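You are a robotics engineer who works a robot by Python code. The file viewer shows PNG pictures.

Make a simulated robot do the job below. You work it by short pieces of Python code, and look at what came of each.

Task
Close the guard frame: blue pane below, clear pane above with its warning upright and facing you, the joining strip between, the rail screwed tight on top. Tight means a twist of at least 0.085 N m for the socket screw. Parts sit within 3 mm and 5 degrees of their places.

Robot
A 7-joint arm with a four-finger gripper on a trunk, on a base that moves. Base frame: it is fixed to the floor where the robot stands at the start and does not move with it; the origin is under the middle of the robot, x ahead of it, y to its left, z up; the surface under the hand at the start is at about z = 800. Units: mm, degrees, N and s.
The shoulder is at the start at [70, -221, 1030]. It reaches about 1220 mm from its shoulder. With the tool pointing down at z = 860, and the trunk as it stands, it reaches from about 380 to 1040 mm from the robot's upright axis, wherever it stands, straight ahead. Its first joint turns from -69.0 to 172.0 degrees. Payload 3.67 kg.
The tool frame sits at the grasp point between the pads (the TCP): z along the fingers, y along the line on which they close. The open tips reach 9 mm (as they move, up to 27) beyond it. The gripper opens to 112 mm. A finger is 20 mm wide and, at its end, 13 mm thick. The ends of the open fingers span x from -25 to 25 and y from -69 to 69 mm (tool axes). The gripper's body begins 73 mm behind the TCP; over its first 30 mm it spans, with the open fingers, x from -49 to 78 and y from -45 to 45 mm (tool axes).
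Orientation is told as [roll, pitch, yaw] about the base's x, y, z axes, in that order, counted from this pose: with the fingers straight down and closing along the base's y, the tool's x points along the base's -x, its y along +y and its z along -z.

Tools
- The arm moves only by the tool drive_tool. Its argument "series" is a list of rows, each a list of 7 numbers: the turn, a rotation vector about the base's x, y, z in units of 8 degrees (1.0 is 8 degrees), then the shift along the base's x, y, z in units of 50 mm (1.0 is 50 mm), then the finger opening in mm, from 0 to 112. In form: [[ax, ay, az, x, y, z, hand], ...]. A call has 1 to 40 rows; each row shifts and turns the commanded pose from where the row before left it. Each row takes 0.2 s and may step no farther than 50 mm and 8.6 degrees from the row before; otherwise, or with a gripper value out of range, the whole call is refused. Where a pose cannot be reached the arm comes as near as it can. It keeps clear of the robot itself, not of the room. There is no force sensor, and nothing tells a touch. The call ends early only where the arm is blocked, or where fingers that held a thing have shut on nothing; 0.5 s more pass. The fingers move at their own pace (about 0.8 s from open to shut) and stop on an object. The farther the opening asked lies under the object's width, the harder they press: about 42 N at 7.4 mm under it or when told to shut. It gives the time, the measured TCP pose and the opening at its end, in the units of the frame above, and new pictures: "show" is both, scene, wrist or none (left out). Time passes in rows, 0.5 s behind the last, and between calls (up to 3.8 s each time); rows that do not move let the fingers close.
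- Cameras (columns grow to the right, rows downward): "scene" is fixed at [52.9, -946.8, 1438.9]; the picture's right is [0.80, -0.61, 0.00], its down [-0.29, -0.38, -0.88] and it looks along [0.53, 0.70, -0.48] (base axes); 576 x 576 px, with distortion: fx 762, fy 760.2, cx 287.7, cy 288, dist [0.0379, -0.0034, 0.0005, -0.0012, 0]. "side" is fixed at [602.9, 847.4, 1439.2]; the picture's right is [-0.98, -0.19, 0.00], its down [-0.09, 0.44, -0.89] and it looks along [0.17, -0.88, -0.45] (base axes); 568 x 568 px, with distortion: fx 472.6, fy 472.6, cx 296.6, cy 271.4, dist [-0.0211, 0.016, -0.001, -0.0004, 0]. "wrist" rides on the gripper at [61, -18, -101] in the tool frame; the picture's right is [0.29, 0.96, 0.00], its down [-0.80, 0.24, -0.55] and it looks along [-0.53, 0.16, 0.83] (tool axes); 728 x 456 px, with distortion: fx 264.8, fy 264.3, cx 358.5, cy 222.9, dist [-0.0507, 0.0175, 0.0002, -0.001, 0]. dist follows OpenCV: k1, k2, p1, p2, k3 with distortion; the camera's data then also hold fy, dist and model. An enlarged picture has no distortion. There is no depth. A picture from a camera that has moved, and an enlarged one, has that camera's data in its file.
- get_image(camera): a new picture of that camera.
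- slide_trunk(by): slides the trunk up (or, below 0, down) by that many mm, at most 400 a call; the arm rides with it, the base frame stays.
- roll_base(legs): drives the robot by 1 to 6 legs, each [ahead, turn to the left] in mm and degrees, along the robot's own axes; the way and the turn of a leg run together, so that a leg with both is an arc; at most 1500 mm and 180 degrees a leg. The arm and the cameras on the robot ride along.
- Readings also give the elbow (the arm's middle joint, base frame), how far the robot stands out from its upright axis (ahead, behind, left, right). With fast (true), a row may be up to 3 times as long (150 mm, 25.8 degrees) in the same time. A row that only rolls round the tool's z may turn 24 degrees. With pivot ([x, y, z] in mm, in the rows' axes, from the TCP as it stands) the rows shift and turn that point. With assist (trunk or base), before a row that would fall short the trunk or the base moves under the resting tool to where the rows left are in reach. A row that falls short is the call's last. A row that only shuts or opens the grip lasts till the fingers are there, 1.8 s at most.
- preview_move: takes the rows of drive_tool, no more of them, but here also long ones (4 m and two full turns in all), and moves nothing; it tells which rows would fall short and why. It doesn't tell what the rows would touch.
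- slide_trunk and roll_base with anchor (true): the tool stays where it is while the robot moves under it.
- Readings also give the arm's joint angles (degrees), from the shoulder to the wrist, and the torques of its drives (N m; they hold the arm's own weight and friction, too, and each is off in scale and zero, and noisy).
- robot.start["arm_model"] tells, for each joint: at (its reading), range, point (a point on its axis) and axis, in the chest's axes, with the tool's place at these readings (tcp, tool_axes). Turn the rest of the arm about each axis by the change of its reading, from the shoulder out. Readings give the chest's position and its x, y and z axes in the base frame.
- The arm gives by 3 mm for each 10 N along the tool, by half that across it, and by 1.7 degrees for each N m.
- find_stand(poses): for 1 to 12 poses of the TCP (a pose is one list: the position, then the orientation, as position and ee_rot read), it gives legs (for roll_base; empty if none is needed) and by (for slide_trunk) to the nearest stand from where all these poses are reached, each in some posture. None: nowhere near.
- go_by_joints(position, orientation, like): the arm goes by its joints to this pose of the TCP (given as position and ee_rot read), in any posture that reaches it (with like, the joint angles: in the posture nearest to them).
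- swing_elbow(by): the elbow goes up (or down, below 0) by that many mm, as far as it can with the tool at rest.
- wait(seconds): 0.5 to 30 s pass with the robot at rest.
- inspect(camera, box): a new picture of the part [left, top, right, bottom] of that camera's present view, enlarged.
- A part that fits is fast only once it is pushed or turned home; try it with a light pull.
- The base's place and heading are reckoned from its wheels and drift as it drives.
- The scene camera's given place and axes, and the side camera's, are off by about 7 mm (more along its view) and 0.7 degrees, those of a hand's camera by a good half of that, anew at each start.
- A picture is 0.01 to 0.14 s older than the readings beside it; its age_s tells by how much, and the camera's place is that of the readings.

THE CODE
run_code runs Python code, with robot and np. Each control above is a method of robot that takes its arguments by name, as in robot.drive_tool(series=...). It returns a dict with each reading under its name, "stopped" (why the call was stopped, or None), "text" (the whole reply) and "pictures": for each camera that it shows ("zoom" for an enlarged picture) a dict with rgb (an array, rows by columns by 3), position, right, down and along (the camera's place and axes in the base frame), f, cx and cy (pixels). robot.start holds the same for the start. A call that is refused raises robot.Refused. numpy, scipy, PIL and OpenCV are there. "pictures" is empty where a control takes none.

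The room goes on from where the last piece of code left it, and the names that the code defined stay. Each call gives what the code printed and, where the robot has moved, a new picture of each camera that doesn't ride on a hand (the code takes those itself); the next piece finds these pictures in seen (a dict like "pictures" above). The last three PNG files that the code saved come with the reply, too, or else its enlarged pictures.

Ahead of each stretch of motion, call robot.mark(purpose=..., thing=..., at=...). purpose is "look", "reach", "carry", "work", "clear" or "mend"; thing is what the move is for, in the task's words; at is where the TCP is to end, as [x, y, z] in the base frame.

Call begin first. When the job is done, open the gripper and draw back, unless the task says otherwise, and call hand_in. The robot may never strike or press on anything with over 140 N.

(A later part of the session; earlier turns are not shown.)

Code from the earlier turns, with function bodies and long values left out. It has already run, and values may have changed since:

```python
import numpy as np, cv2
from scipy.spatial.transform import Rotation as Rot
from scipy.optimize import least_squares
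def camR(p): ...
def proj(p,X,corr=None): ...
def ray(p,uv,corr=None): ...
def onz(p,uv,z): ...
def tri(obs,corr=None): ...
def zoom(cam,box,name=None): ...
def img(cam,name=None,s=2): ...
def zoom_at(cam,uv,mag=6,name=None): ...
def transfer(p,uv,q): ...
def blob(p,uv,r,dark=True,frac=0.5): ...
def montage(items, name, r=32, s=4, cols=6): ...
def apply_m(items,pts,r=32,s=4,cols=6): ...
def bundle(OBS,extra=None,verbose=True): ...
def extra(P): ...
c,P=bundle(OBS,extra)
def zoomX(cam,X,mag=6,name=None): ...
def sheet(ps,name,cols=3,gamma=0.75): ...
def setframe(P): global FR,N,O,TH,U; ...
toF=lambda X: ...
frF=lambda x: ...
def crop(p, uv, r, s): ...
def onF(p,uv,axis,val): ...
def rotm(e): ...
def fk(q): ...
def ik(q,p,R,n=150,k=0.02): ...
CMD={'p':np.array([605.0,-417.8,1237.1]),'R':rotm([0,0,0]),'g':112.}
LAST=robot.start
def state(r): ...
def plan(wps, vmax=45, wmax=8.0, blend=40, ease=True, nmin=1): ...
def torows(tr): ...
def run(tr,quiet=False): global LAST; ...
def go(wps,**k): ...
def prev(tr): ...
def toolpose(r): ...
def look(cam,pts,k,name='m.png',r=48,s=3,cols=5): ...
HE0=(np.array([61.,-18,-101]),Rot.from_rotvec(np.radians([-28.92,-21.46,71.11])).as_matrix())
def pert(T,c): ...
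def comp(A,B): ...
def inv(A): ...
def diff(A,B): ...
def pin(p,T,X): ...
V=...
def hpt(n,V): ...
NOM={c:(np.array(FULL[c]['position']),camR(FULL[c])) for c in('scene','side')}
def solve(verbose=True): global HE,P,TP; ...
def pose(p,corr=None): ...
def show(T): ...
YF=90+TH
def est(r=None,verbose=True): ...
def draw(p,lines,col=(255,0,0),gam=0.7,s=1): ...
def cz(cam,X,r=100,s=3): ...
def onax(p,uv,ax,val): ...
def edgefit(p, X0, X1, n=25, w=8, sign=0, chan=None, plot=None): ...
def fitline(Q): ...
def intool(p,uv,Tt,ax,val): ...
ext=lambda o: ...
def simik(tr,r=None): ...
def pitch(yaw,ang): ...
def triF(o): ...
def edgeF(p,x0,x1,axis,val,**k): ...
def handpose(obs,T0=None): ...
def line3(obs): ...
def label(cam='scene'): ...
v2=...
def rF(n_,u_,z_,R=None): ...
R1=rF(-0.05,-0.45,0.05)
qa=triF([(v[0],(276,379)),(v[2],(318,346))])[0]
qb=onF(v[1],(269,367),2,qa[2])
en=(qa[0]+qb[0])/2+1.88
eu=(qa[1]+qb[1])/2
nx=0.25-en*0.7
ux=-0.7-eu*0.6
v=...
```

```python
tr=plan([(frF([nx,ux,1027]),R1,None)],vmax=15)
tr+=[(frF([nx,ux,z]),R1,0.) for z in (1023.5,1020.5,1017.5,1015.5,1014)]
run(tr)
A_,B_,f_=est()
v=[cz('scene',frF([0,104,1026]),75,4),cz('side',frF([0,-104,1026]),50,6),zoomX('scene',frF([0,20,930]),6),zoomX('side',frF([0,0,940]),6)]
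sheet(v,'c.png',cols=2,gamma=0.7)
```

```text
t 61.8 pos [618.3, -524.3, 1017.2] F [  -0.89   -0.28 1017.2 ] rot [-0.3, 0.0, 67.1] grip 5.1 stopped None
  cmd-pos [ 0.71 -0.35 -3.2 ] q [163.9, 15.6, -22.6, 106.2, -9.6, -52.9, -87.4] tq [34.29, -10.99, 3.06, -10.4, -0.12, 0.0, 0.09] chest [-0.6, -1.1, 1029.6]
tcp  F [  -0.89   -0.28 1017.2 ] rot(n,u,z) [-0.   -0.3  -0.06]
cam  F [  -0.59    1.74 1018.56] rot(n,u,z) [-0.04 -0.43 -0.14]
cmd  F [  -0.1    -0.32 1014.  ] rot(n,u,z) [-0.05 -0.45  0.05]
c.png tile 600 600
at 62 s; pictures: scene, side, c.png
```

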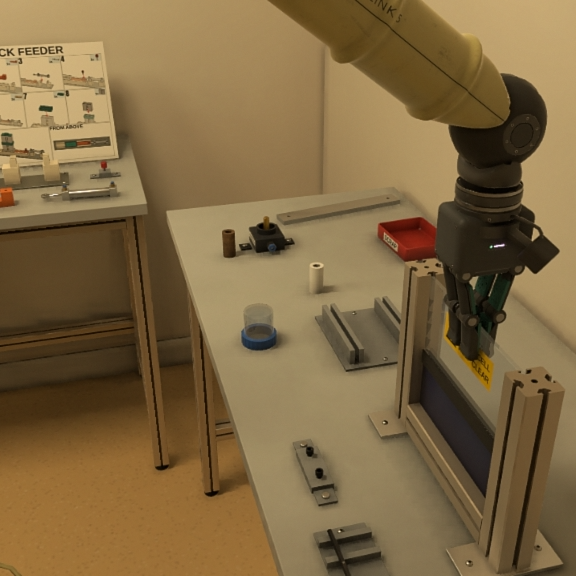

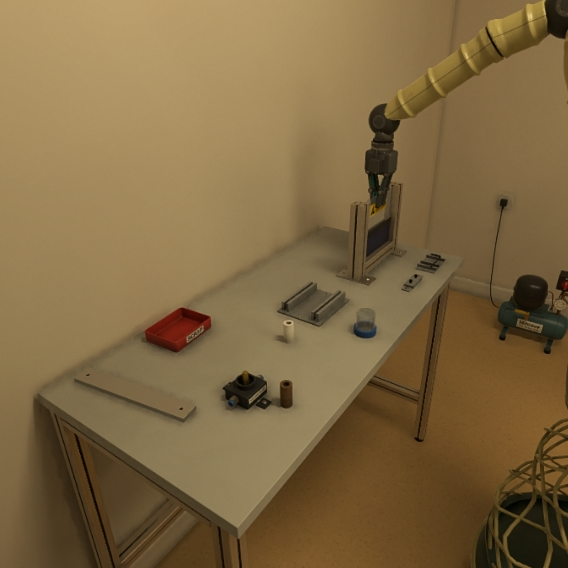

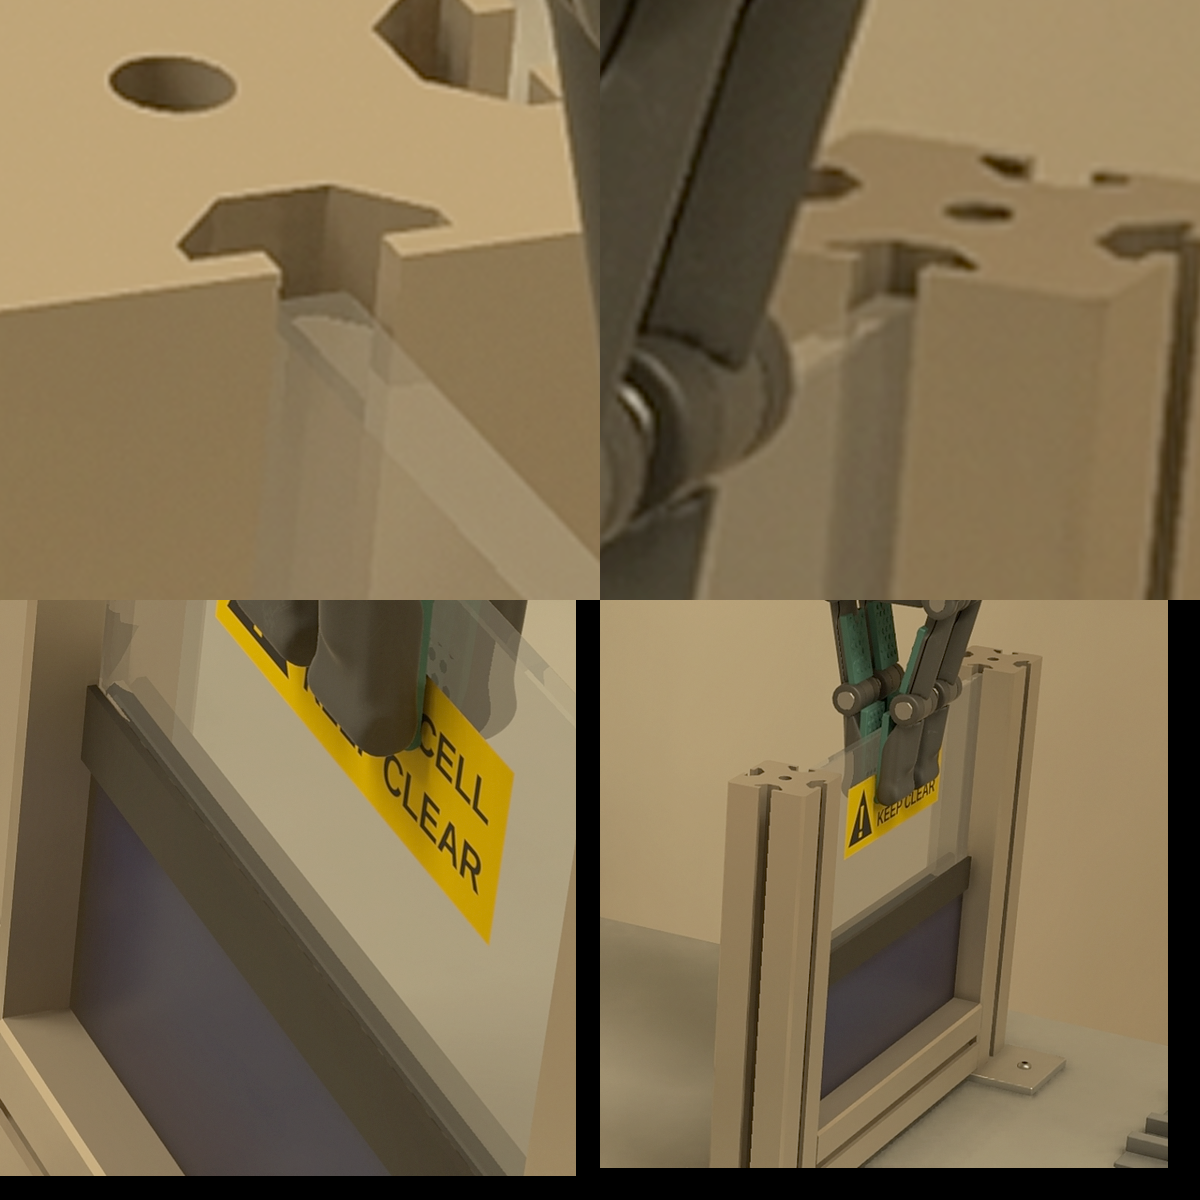

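```python
print(onF(v[0],(342,291),1,103.4),onF(v[1],(278,295),1,-103.4))
robot.mark(purpose='clear',thing='clear pane',at=frF([0,0,1100]).tolist())
c0=dict(CMD);tr=[(frF([nx,ux,1016]),R1,0.),(frF([nx,ux,1016]),R1,24.)];CMD.update(p=tr[-1][0],g=24.)
tr+=plan([(frF([0,0,1100]),[0,0,YF],40)],vmax=42);CMD.update(c0)
run(tr)
A_,B_,f_=est()
pre=LAST
rc=(P['rail1']+P['rail2'])/2;rd=P['rail2']-P['rail1'];ry=np.degrees(np.arctan2(rd[1],rd[0]));print(rc,ry)
robot.mark(purpose='reach',thing='rail',at=[float(rc[0]),float(rc[1]),828.])
r=robot.roll_base(legs=[[0,38]]);LAST=r;print(r['text'])
A_,B_,f_=est()
img('wrist','w.png')
```

```text
[   1.91  103.4  1026.53] [   1.83 -103.4  1026.3 ]
t 63.6 pos [620.1, -524.2, 1102.3] F [   0.73    0.51 1102.3 ] rot [-0.2, -0.1, 67.0] grip 40.2 stopped None
  cmd-pos [-0.88 -0.19 -2.3 ] q [167.9, 13.7, -22.5, 101.3, -8.7, -62.2, -88.1] tq [35.29, -11.54, 2.89, -12.79, 0.07, 0.06, 0.05] chest [-0.4, -1.6, 1029.7]
tcp  F [   0.73    0.51 1102.3 ] rot(n,u,z) [ 0.1  -0.2  -0.16]
cam  F [   0.87    0.73 1102.18] rot(n,u,z) [ 0.03 -0.3  -0.15]
cmd  F [   0.    0. 1100.] rot(n,u,z) [-0. -0.  0.]
[1062.65  189.22  809.83] -13.801144894965537
time: 66.2
position: [810.7, -22.8, 1100.7]
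ee_rot: [-0.3, -0.1, 105.6]
grip_width: 40.2
joint angles: [167.9, 13.8, -22.5, 101.3, -8.7, -62.2, -88.1]
joint torques: [35.44, -12.35, 2.31, -13.07, 0.06, 0.09, 0.05]
elbow: [386.5, -149.7, 1516.2]
trunk travel left (down, up): [-478.0, 362.0]
robot x, y, heading: [1.7, 2.2, 38.4]
stands out: [681.0, 280.0, 300.0, 611.0]
chest position: [0.1, -1.3, 1029.7]
chest axes: [[0.7817, 0.6237, 0.0], [-0.6237, 0.7817, 0.0005], [0.0004, -0.0004, 1.0]]
tcp  F [ -18.24  536.58 1100.7 ] rot(n,u,z) [ 0.2  -0.26 38.44]
cam  F [ -18.14  537.28 1101.95] rot(n,u,z) [ 0.12 -0.14 38.52]
cmd  F [   0.    0. 1100.] rot(n,u,z) [-0. -0.  0.]
at 66 s; pictures: scene, side, w.png
```

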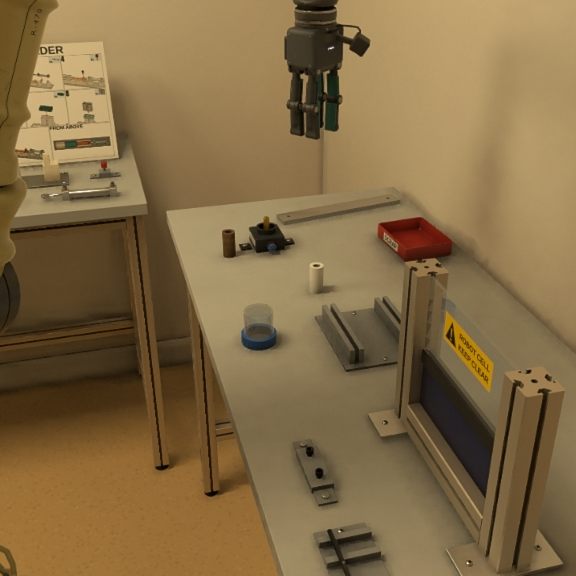

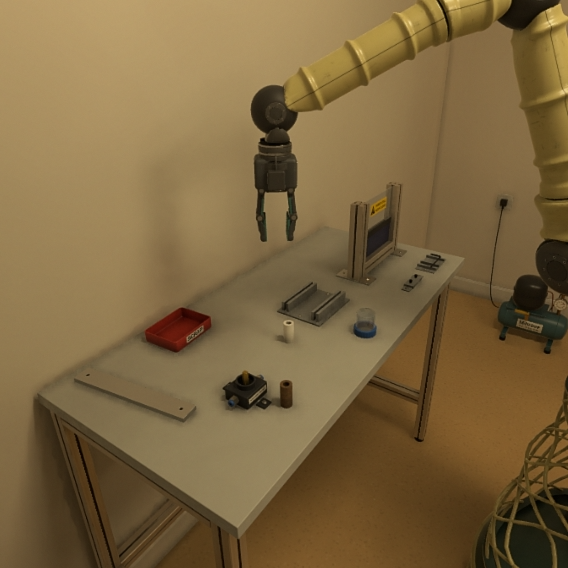

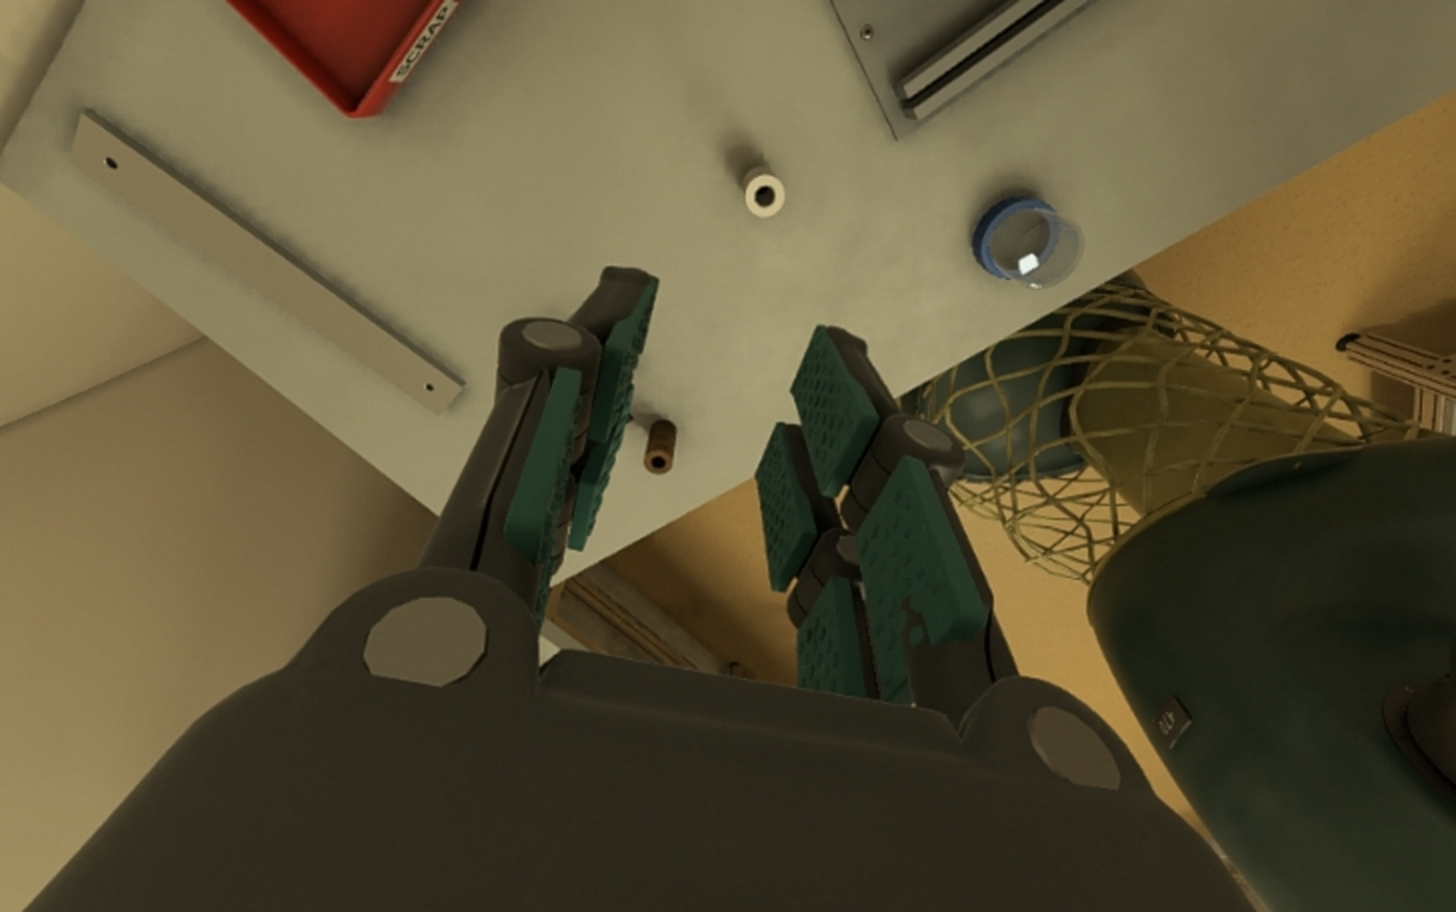

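```python
print(img('scene')['position'],img('side')['position'])
it2=look('wrist',{k:P[k] for k in('rail1','rail2','bushW','bushB','rack2')},None,r=72,s=2)
h3=[zoomX('side',A_[0]+[0,0,60]),zoomX('scene',A_[0]+[0,0,70],5)]
sheet(h3,'c.png',gamma=0.55)
```

```text
[  52.9 -946.8 1438.9] [ 602.9  847.4 1439.2]
c.png tile 600 600
at 66 s; pictures: m.png, c.png
```

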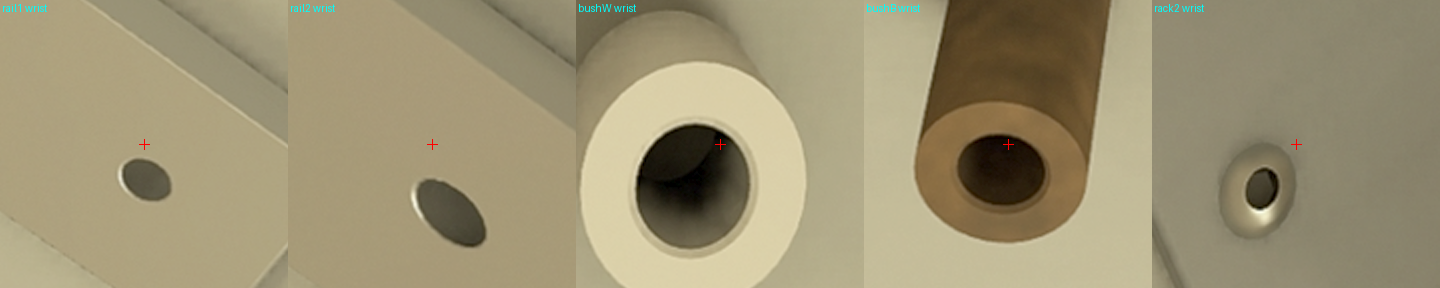

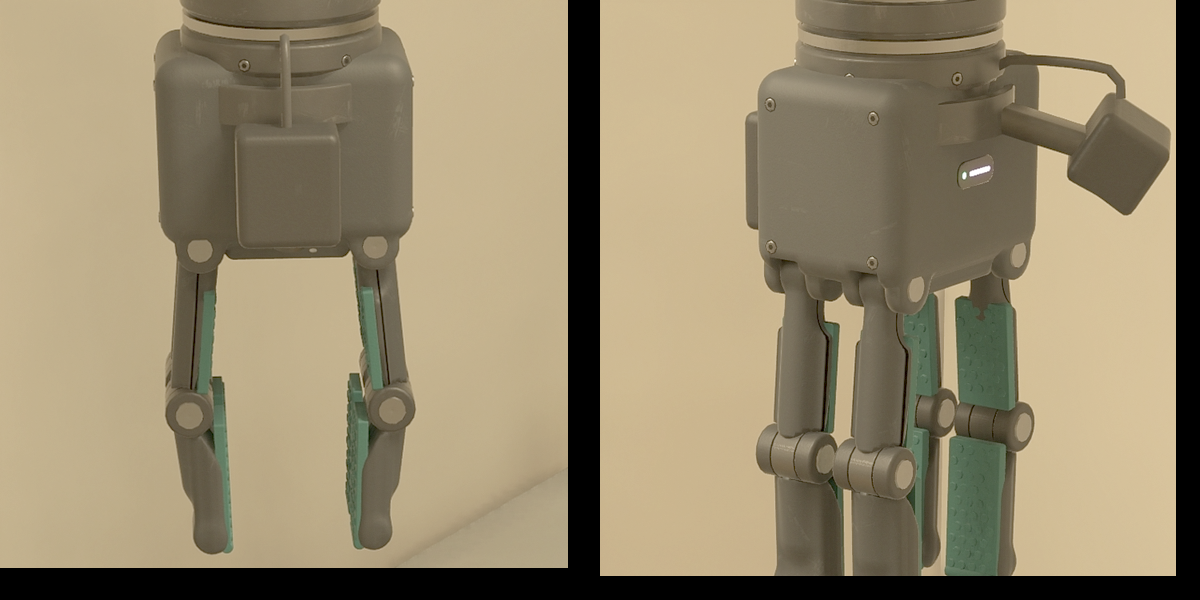

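```python
o2=[(l.split()[0],p,uv) for l,p,uv in apply_m(it2,[(145,180),(449,213),(693,188),(1001,172),(1262,189)],r=72,s=2,cols=5)]
ho=[('S-+1',h3[1],(169,104)),('S++1',h3[1],(272.5,118)),('S-+2',h3[1],(170.5,246)),('S++2',h3[1],(272,262.5)),('P++',h3[1],(316,289)),('P+-',h3[1],(418,255)),('P--',h3[0],(199,249.5)),('P-+',h3[0],(375,246))]
Tr=pert(A_,np.r_[A_[1].T@diff(A_,B_)[:3]/2,A_[1].T@diff(A_,B_)[3:]/2])
def res(x):
    t=pert(Tr,x);c_=comp(t,HE)
    return np.concatenate([pin(p,c_,P[n])-uv for n,p,uv in o2]+[proj(p,t[0]+t[1]@hpt(n,V))-uv for n,p,uv in ho])
s=least_squares(res,np.zeros(6));Tw=pert(Tr,s.x);print(s.fun.round(1));dd=diff(Tr,Tw);print(dd)
DR=Rot.from_euler('z',dd[5],degrees=True).as_matrix();Dt=Tw[0]-DR@Tr[0];Dt[2]=0;D=(Dt,DR);print(Dt)
def toolpose(r): return comp(D,(np.array(r['position'],float),rotm(r['ee_rot'])))
def campose_tool(f): return comp(D,comp((np.array(f['position']),camR(f)),inv(pert(HE0,V['heN']))))
def pose(p,corr=None):
    if p['cam']=='wrist':
        if 'T' in p: return comp(p['T'],HE)
        if p.get('k') in TP: return comp(TP[p['k']],HE)
        return comp(campose_tool(p),HE)
    return pert(NOM[p['cam']],V[p['cam']])
def est(r=None,verbose=True):
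    r=r or LAST
    f=img('wrist');A=toolpose(r);B=campose_tool(f)
    if verbose: print('tcp ',show(A));print('cam ',show(B));print('cmd ',show((CMD['p'],CMD['R'])))
    return A,B,f
def torows(tr):
    p,R=CMD['p'],CMD['R'];rows=[]
    for p2,R2,g in tr:
        rows.append([float(x) for x in np.r_[D[1].T@np.degrees(Rot.from_matrix(R2@R.T).as_rotvec())/8,D[1].T@(p2-p)/50,g]]);p,R=p2,R2
    return rows
def state(r):
    print('t',r.get('time'),'F',toF(toolpose(r)[0]),'grip',r['grip_width'],'stopped',r['stopped'],'q',r['joint angles'],'tq',r['joint torques'],'chest',r['chest position'])
CMD.update(p=Tw[0],R=Tw[1])
tr=plan([(np.r_[rc[:2],930],[0,0,ry],56),(np.r_[rc[:2],855],None,56)],vmax=45,wmax=8.3)
prev(tr);print(len(tr))
tr2=plan([(np.r_[rc[:2],930],[0,0,ry+180],56),(np.r_[rc[:2],855],None,56)],vmax=45,wmax=8.3)
prev(tr2);simik(tr2[-1:]*4);simik(tr[::2])
```

```text
[ 0.1  0.6 -0.4  0.   0.6 -0.2 -0.3  0.5  0.4 -0.3  0.4  0.2  0.   0.1 -0.1  0.4 -0.3  0.1  0.  -0.8  0.6 -1.2  0.9 -0.1  0.4 -0.2]
[ 0.17 -4.98  0.04  0.04  0.01 -0.33]
[ 0.31 -0.31  0.  ]
every row is in reach
18
every row is in reach
0 [132. 830. 855.] [ 149.   22.  -10.   87.  -15.  -59. -106.] 0.793
1 [132. 830. 855.] [ 127.   24.    4.   62.  -19.  -64. -130.] 0.198
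2 [132. 830. 855.] [ 120.   24.    7.   53.  -19.  -67. -137.] 0.0
3 [132. 830. 855.] [ 120.   24.    7.   53.  -20.  -67. -137.] 0.0
0 [ -12.  541. 1097.] [167.  13. -23. 100.  -7. -62. -86.] 0.0
1 [   6.  577. 1076.] [160.  11. -24.  97.  -1. -61. -75.] 0.0
2 [  26.  617. 1052.] [154.   8. -26.  92.   5. -61. -62.] 0.0
3 [  46.  658. 1029.] [147.   6. -28.  86.  11. -62. -48.] 0.0
4 [  66.  698. 1006.] [140.   5. -30.  80.  17. -64. -34.] 0.0
5 [ 86. 739. 982.] [134.   3. -32.  72.  22. -66. -19.] 0.0
6 [107. 779. 959.] [127.   3. -34.  64.  27. -70.  -2.] 0.0
7 [126. 819. 935.] [120.   4. -36.  54.  30. -73.  16.] 0.0
8 [132. 830. 873.] [116.   4. -36.  53.  32. -70.  20.] 0.0
at 66 s; pictures: scene, side
```

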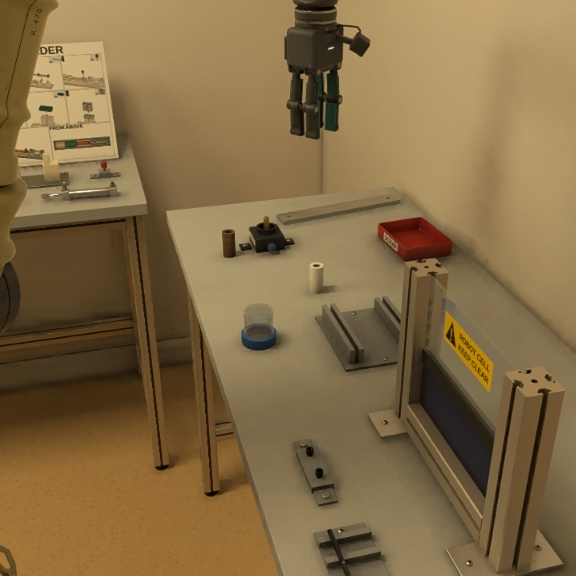

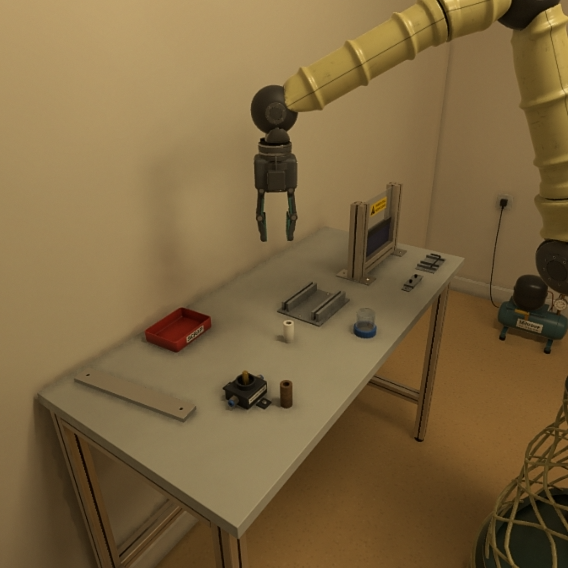

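```python
tr=plan([(np.r_[rc[:2],900],[0,0,ry+180],56),(np.r_[rc[:2],830],None,56)],vmax=42,wmax=8.3)
prev(tr);run(tr)
A_,B_,f_=est()
img('wrist','w.png')
v=[zoomX('scene',np.r_[rc[:2],850],6),zoomX('side',np.r_[rc[:2],860],6)]
sheet(v,'c.png',cols=3,gamma=0.6)
it3=look('wrist',{'rail1':P['rail1']},None,r=48,s=4)
```

```text
every row is in reach
t 69.4 F [131.28 829.8  829.8 ] grip 55.1 stopped None q [118.1, 23.5, 7.5, 53.3, -19.6, -64.9, -136.6] tq [73.78, -4.82, 4.81, -12.55, 0.15, 0.16, 0.27] chest [0.2, -1.3, 1029.9]
tcp  F [131.28 829.8  829.8 ] rot(n,u,z) [-0.16 -0.01 98.71]
cam  F [129.93 831.21 828.22] rot(n,u,z) [-0.06 -0.22 98.76]
cmd  F [131.65 829.78 830.  ] rot(n,u,z) [ 0.    0.   99.04]
c.png tile 600 600
at 69 s; pictures: scene, side, w.png, c.png, m.png
```

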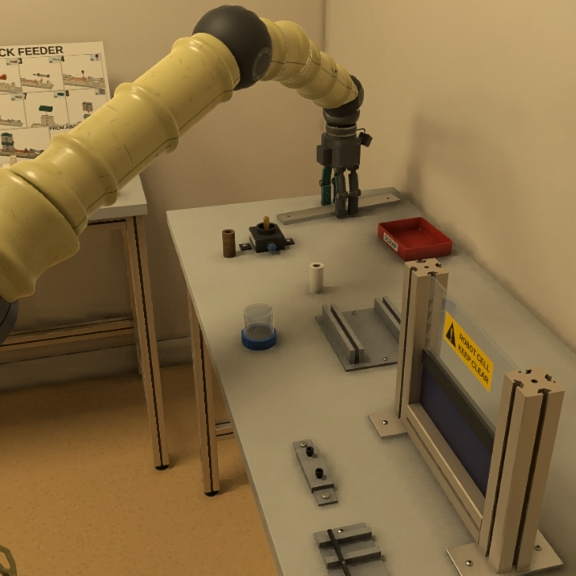

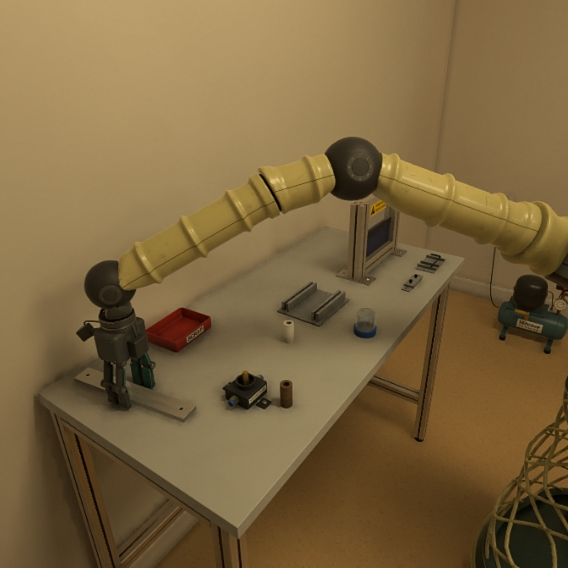

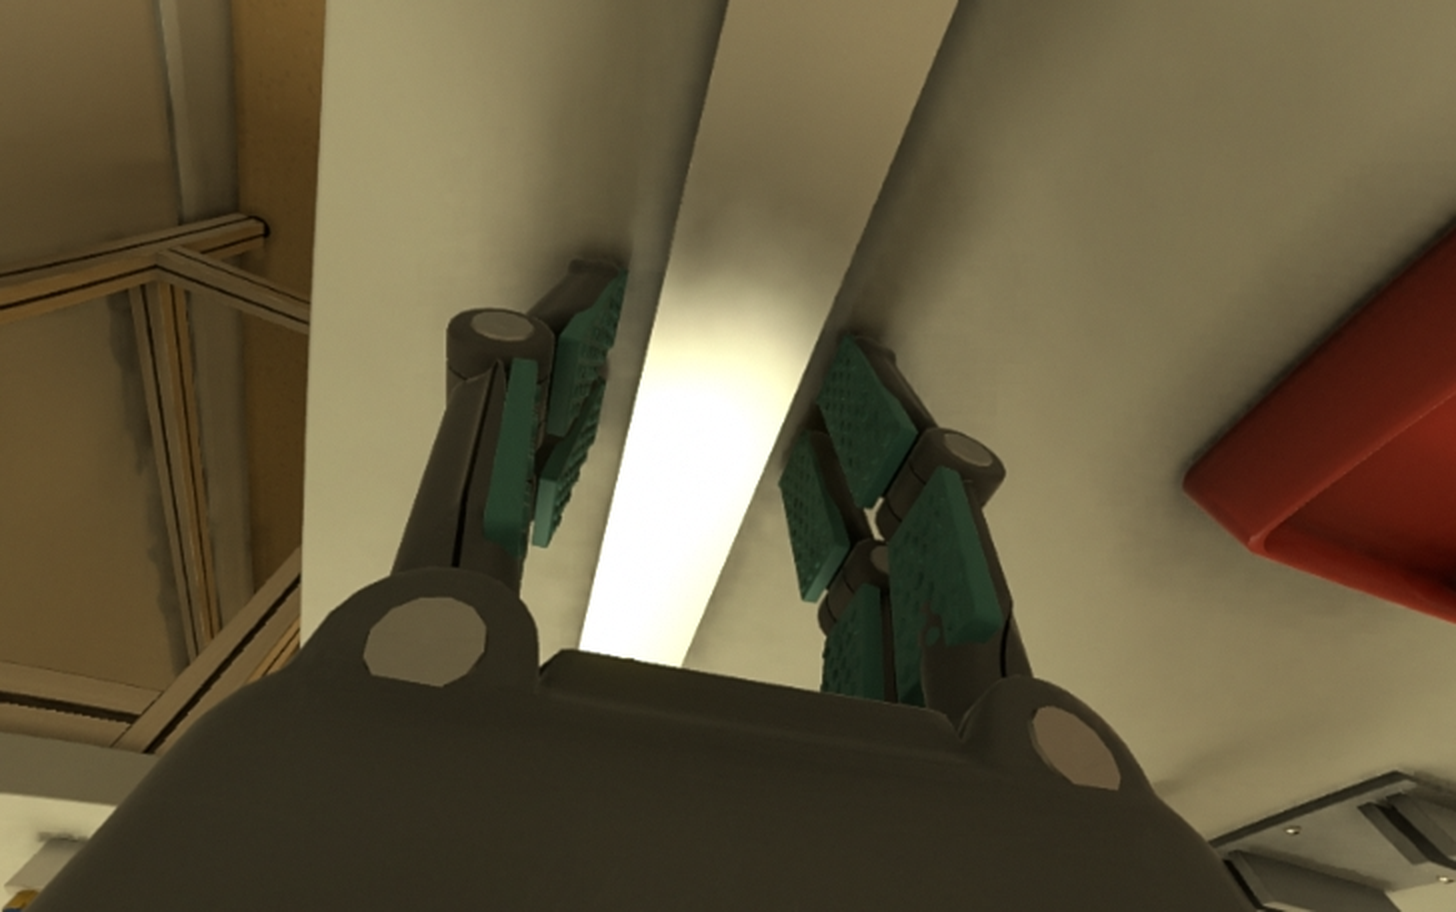

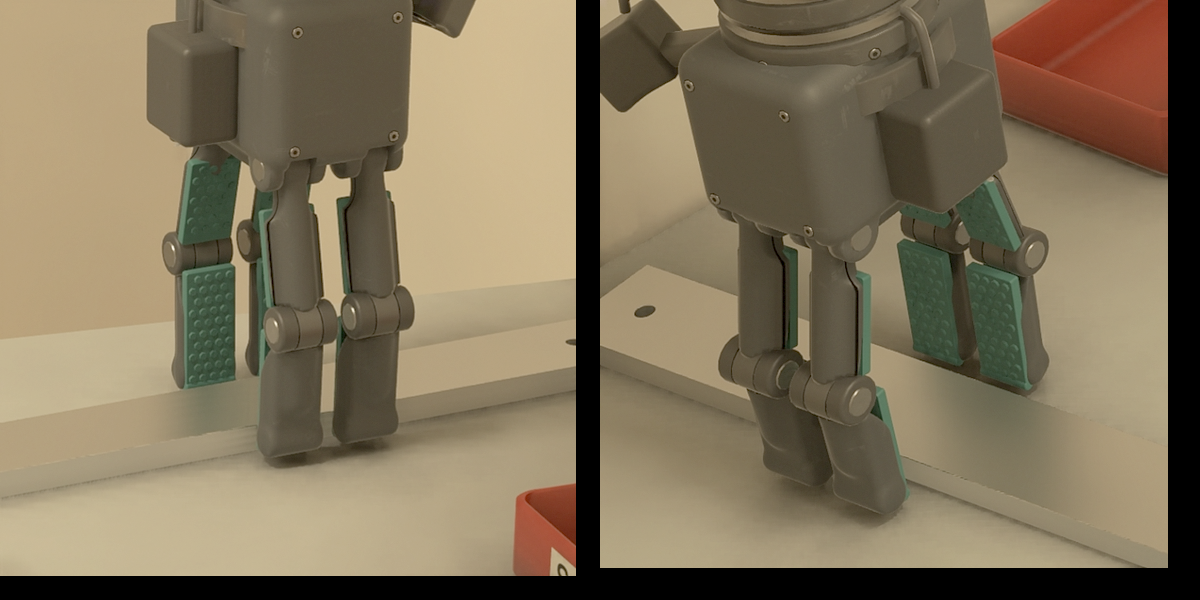

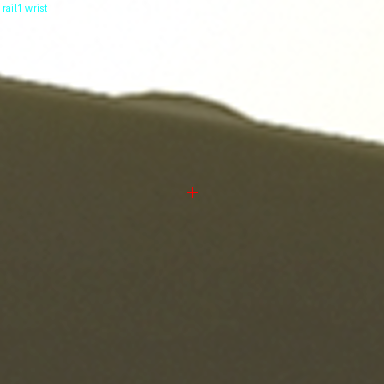

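```python
Th=handpose([('S-+1',v[0],(298,32.5)),('S++1',v[0],(398,17)),('S-+2',v[0],(295,152)),('S++2',v[0],(394,135.5)),('S+-1',v[1],(89,86)),('S--1',v[1],(184,116)),('S+-2',v[1],(115,200)),('S--2',v[1],(208,231))])
e=rc-Th[0];e[2]=828.0-Th[0][2];print(e)
assert np.abs(e).max()<3.5
p0=CMD['p']+e;R1=CMD['R']
run([(p0,R1,48.),(p0,R1,28.)])
assert 38<LAST['grip_width']<42
robot.mark(purpose='carry',thing='rail',at=frF([0,0,1058]).tolist())
tr=[(p0+[0,0,5],R1,28.)];c0=dict(CMD);CMD['p']=tr[0][0]
tr+=plan([(p0+[-10,-10,100],None,None),(frF([10,330,1095]),[0,0,YF+8],None),(frF([0,0,1090]),[0,0,YF],None),(frF([0,0,1063]),None,None)],vmax=38,wmax=7,blend=30);CMD.update(c0)
tr.append(tr[-1])
prev(tr);run(tr)
A_,B_,f_=est()
def railviews(z=1043):
    v=[cz('scene',frF([0,120,z]),150,2),cz('scene',frF([0,-120,z]),200,1.5),cz('side',frF([0,120,z]),75,4),cz('side',frF([0,-120,z]),60,5)]
    sheet(v,'c.png',cols=2,gamma=0.8);return v
v=railviews()
```

```text
hand F [130.84 830.23 829.43] rot(n,u,z) [-0.15 -0.06 98.8 ] res 1.0911491149140602
[ 0.57 -0.72 -1.43]
t 70.1 F [131.19 828.46 829.5 ] grip 40.3 stopped None q [118.1, 23.6, 7.5, 53.3, -19.6, -64.9, -136.7] tq [70.34, -5.29, 3.47, -11.04, -0.05, 0.15, 0.28] chest [0.2, -1.3, 1029.9]
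every row is in reach
t 76.5 F [   0.45   -0.35 1063.2 ] grip 40.3 stopped None q [156.5, 12.6, -92.1, 110.0, 27.6, -61.1, -135.5] tq [19.47, -18.39, -4.19, -11.95, 0.27, 0.21, -0.02] chest [0.0, -1.4, 1029.3]
tcp  F [   0.45   -0.35 1063.2 ] rot(n,u,z) [ 0.1  -0.1   0.21]
cam  F [   0.96   -0.5  1063.24] rot(n,u,z) [-0.14 -0.15  0.19]
cmd  F [   0.    0. 1063.] rot(n,u,z) [0. 0. 0.]
c.png tile 600 600
at 76 s; pictures: scene, side, c.png
```

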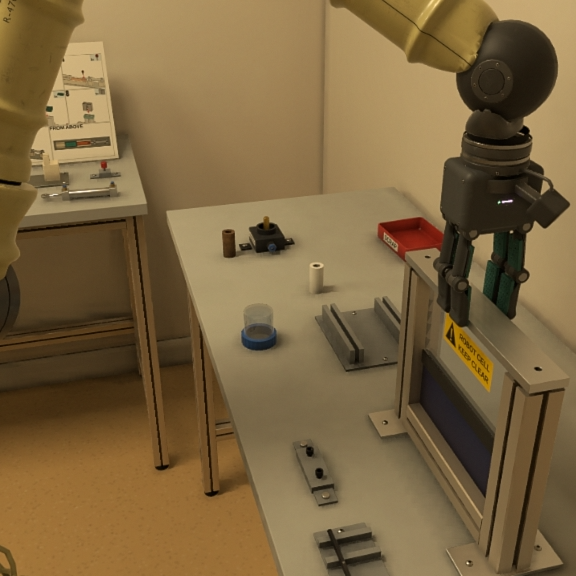

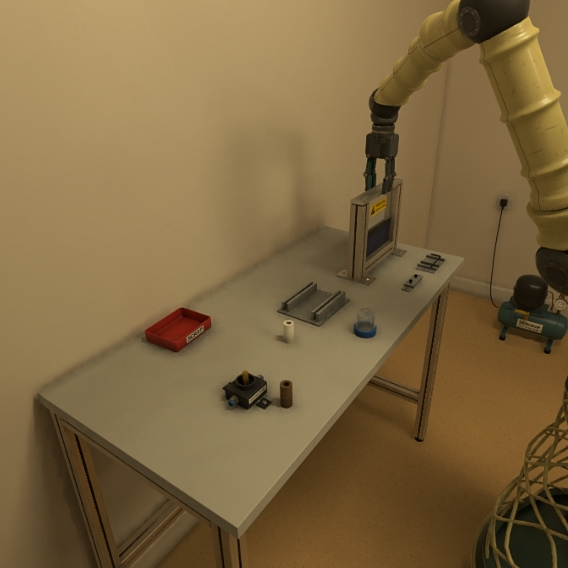

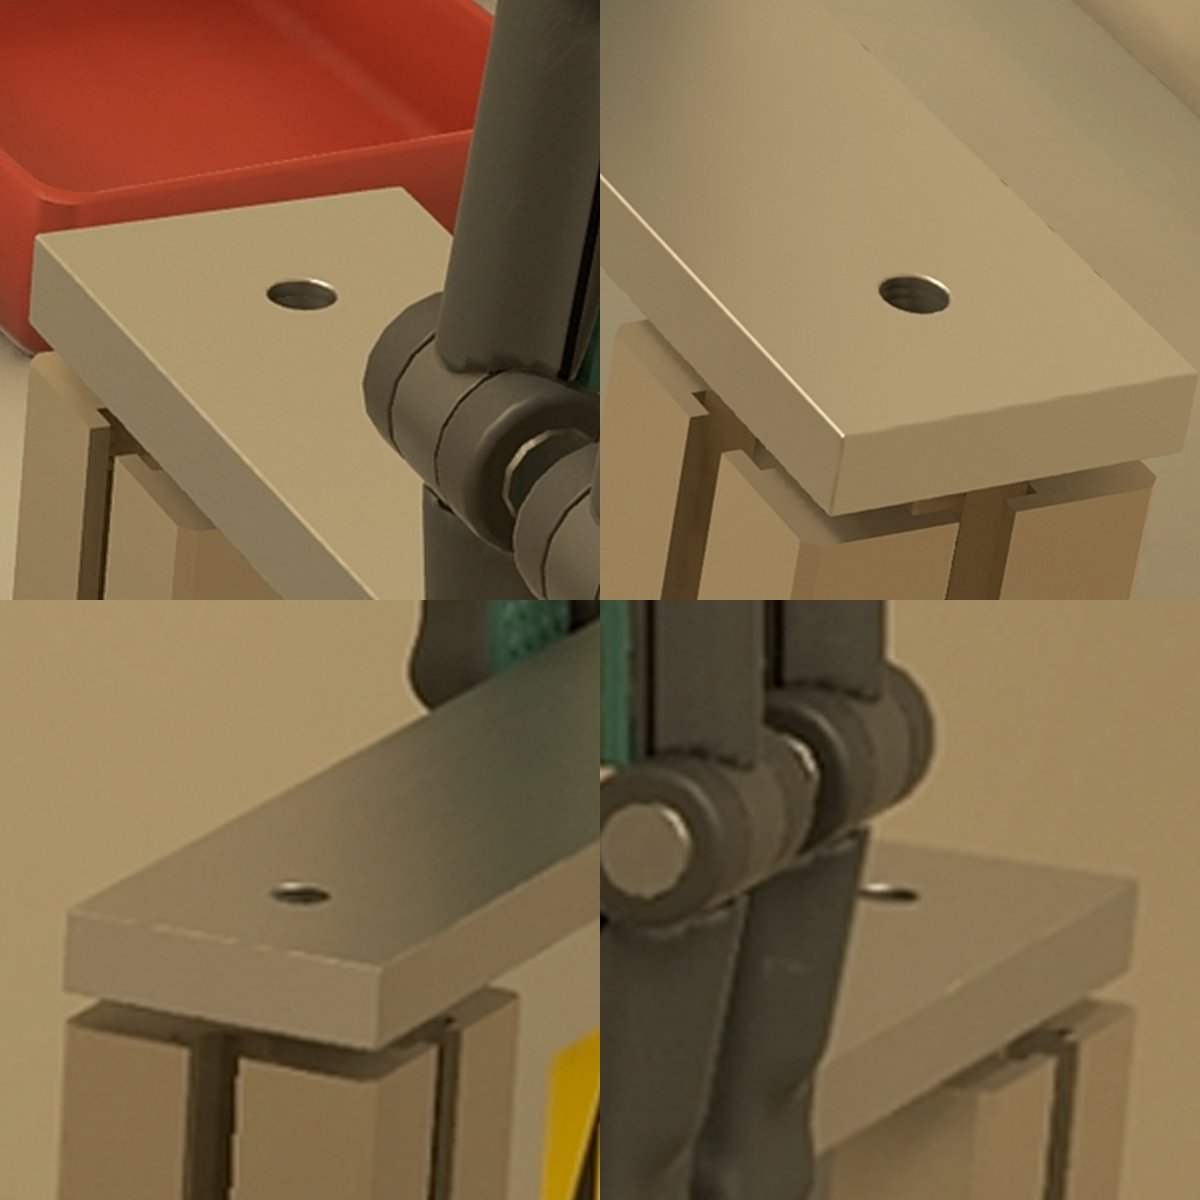

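```python
print('A hole',triF([(v[0],(302,293)),(v[2],(301,292))]))
print('B hole',triF([(v[1],(315,293)),(v[3],(289,293))]))
print('A front corner',triF([(v[0],(36,236)),(v[2],(382,368))]),'back',triF([(v[0],(402,186)),(v[2],(67,313))]))
print('B front corner',triF([(v[1],(244,436)),(v[3],(539,284))]))
def holes(v):
    out=[]
    for p in v[:2]:
        g_=p['rgb'].astype(np.float32).mean(2);sub=g_[240:360,230:390];bg=np.median(sub)
        m=(np.abs(sub-bg)>bg*0.22).astype(np.uint8);m=cv2.morphologyEx(m,cv2.MORPH_CLOSE,np.ones((5,5)))
        n,l,st,ce=cv2.connectedComponentsWithStats(m);k=1+np.argmin([np.hypot(*(c-[70,60])) if s_[4]>300 else 1e9 for c,s_ in zip(ce[1:],st[1:])])
        cn=cv2.findContours((l==k).astype(np.uint8),cv2.RETR_EXTERNAL,cv2.CHAIN_APPROX_NONE)[0][0];e=cv2.fitEllipse(cn);out.append((np.array(e[0])+[230,240],e[1]))
    return out
print(holes(v))
```

```text
A hole (array([   0.04,  119.77, 1043.88]), array([0.01, 0.01]))
B hole (array([   1.43, -120.15, 1043.59]), array([0.11, 0.11]))
A front corner (array([ -20.04,  139.25, 1043.61]), array([0.07, 0.07])) back (array([  19.84,  139.99, 1043.46]), array([0.22, 0.22]))
B front corner (array([ -18.23, -139.83, 1043.16]), array([0.28, 0.28]))
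[(array([302.41, 294.29]), (30.470600128173828, 71.10550689697266)), (array([315.12, 293.95]), (37.257328033447266, 73.29351806640625))]
at 76 s; pictures: none, as the robot has not moved
```

```python
R1=rF(-0.04,0,-0.25)
run([(frF([-0.6,0.15,z]),R1,28.) for z in (1061.5,1060.4,1060.3)])
A_,B_,f_=est()
v=railviews(1041);hs=holes(v);print(hs,[onF(p,h[0]-[0,.7],2,1041) for p,h in zip(v,hs)])
```

```text
t 77.5 F [   0.75   -0.55 1061.1 ] grip 40.3 stopped None q [156.4, 12.7, -92.0, 110.3, 27.8, -60.9, -135.2] tq [19.47, -18.6, -5.0, -11.8, 0.0, 0.01, -0.01] chest [0.3, -1.5, 1029.3]
tcp  F [   0.75   -0.55 1061.1 ] rot(n,u,z) [ 0.    0.1  -0.29]
cam  F [   1.05   -0.71 1060.69] rot(n,u,z) [-0.02 -0.1  -0.27]
cmd  F [  -0.6     0.15 1060.3 ] rot(n,u,z) [-0.04 -0.   -0.25]
c.png tile 600 600
[(array([304.06, 303.11]), (30.811800003051758, 70.79145812988281)), (array([296.99, 305.53]), (37.716209411621094, 72.96038055419922))] [array([   0.16,  119.4 , 1041.  ]), array([  -0.75, -120.68, 1041.  ])]
at 78 s; pictures: scene, side, c.png
```

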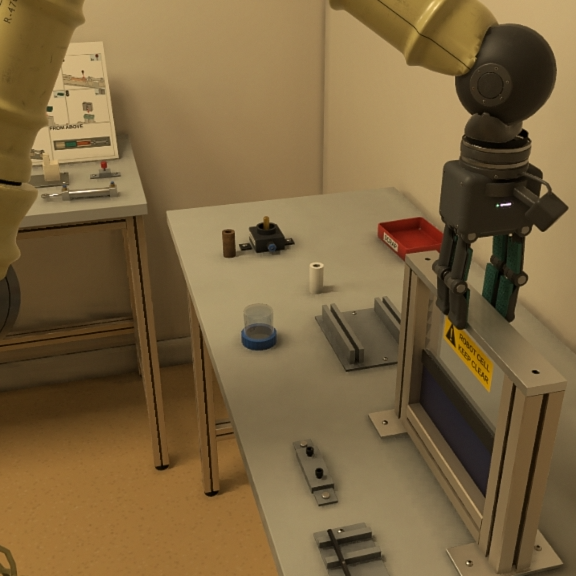

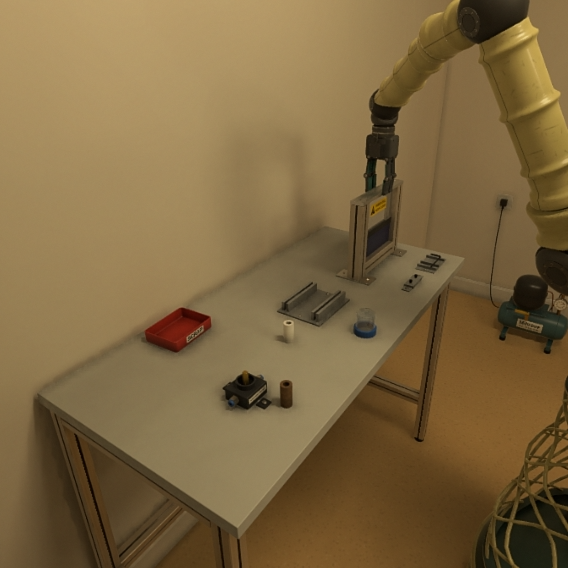

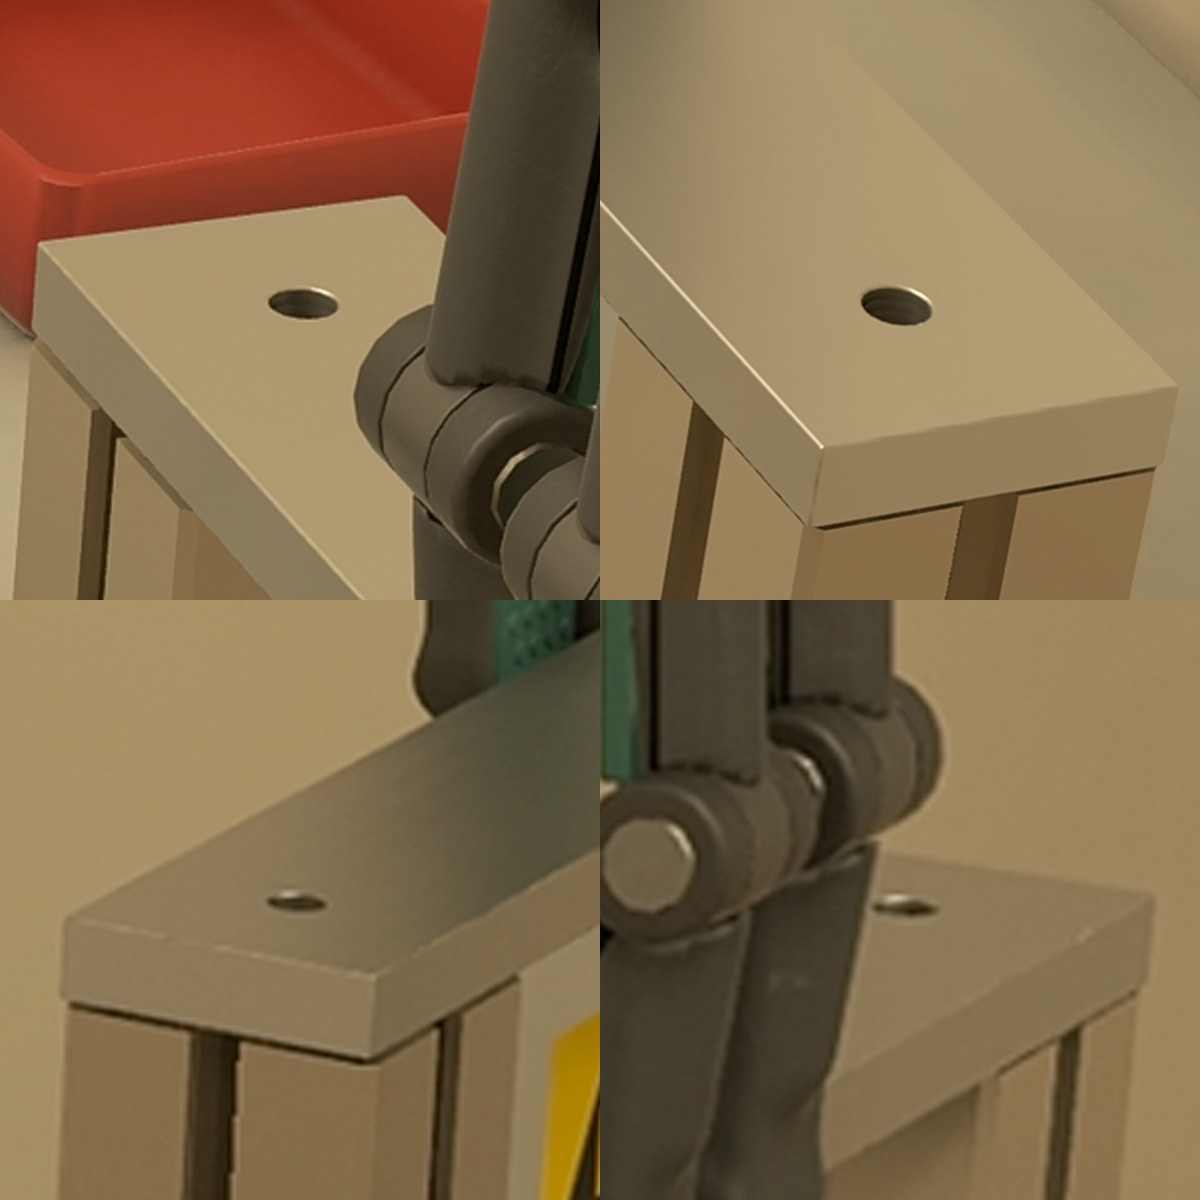

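```python
print('A hole',triF([(v[0],(304,302.4)),(v[2],(297,300))]))
print('B hole',triF([(v[1],(297,304.8)),(v[3],(305,304))]))
print('A front corner',triF([(v[0],(38,244)),(v[2],(378,376))]))
print('B front corner',triF([(v[1],(224,448)),(v[3],(555,294))]))
```

```text
A hole (array([   0.42,  119.83, 1040.82]), array([0.07, 0.07]))
B hole (array([  -0.46, -120.25, 1040.62]), array([0.05, 0.05]))
A front corner (array([ -19.7 ,  139.38, 1040.64]), array([0.02, 0.02]))
B front corner (array([ -20.21, -139.87, 1040.27]), array([0.16, 0.16]))
at 78 s; pictures: none, as the robot has not moved
```

```python
R1=rF(0,0,0.12)
p0=frF([-0.6,0.3,1059.3])
run([(p0,R1,28.),(p0,R1,28.),(p0,R1,54.)])
v=railviews(1040);hs=holes(v);print([onF(p,h[0]-[0,.7],2,1040) for p,h in zip(v,hs)])
S1=P['s1'];S2=P['s2'];print(S1,S2,toF(S1),toF(S2))
robot.mark(purpose='reach',thing='socket screw',at=[float(S1[0]),float(S1[1]),840.])
tr=plan([(frF([-0.6,0.3,1105]),None,54),(frF([-150,70,1085]),[0,0,80],24),(np.r_[S1[:2],960],[0,0,85],22),(np.r_[S1[:2],855],None,22)],vmax=42,blend=25)
tr.append(tr[-1])
for t in tr: print(toF(t[0]).round(0),round(t[2]),end=' ')
prev(tr);simik(tr[-1:]*3)
```

```text
t 78.7 F [  -0.94   -0.38 1060.  ] grip 53.5 stopped None q [156.4, 12.7, -92.0, 110.4, 27.8, -60.8, -135.1] tq [19.49, -17.69, -5.38, -10.33, 0.07, 0.01, 0.01] chest [0.1, -1.4, 1029.3]
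c.png tile 600 600
[array([   3.03,  117.39, 1040.  ]), array([  -0.19, -119.01, 1040.  ])]
[ 507.49 -390.48  819.82] [ 492.15 -427.19  819.8 ] [-154.96   80.03  819.82] [-154.84   40.25  819.8 ]
[  -1.    0. 1075.] 54 [  -6.    3. 1099.] 54 [ -36.   17. 1100.] 47 [ -71.   33. 1096.] 40 [-106.   50. 1091.] 33 [-139.   65. 1084.] 26 [-151.   72. 1056.] 24 [-153.   75. 1018.] 23 [-154.   78.  979.] 22 [-155.   80.  940.] 22 [-155.   80.  902.] 22 [-155.   80.  871.] 22 [-155.   80.  855.] 22 [-155.   80.  855.] 22 every row is in reach
0 [-155.   80.  855.] [ 164.   15.  -80.  140.   31.  -26. -154.] 0.07
1 [-155.   80.  855.] [ 164.   16.  -79.  140.   31.  -25. -155.] 0.0
2 [-155.   80.  855.] [ 165.   16.  -79.  140.   31.  -24. -154.] 0.0
at 79 s; pictures: scene, side, c.png
```

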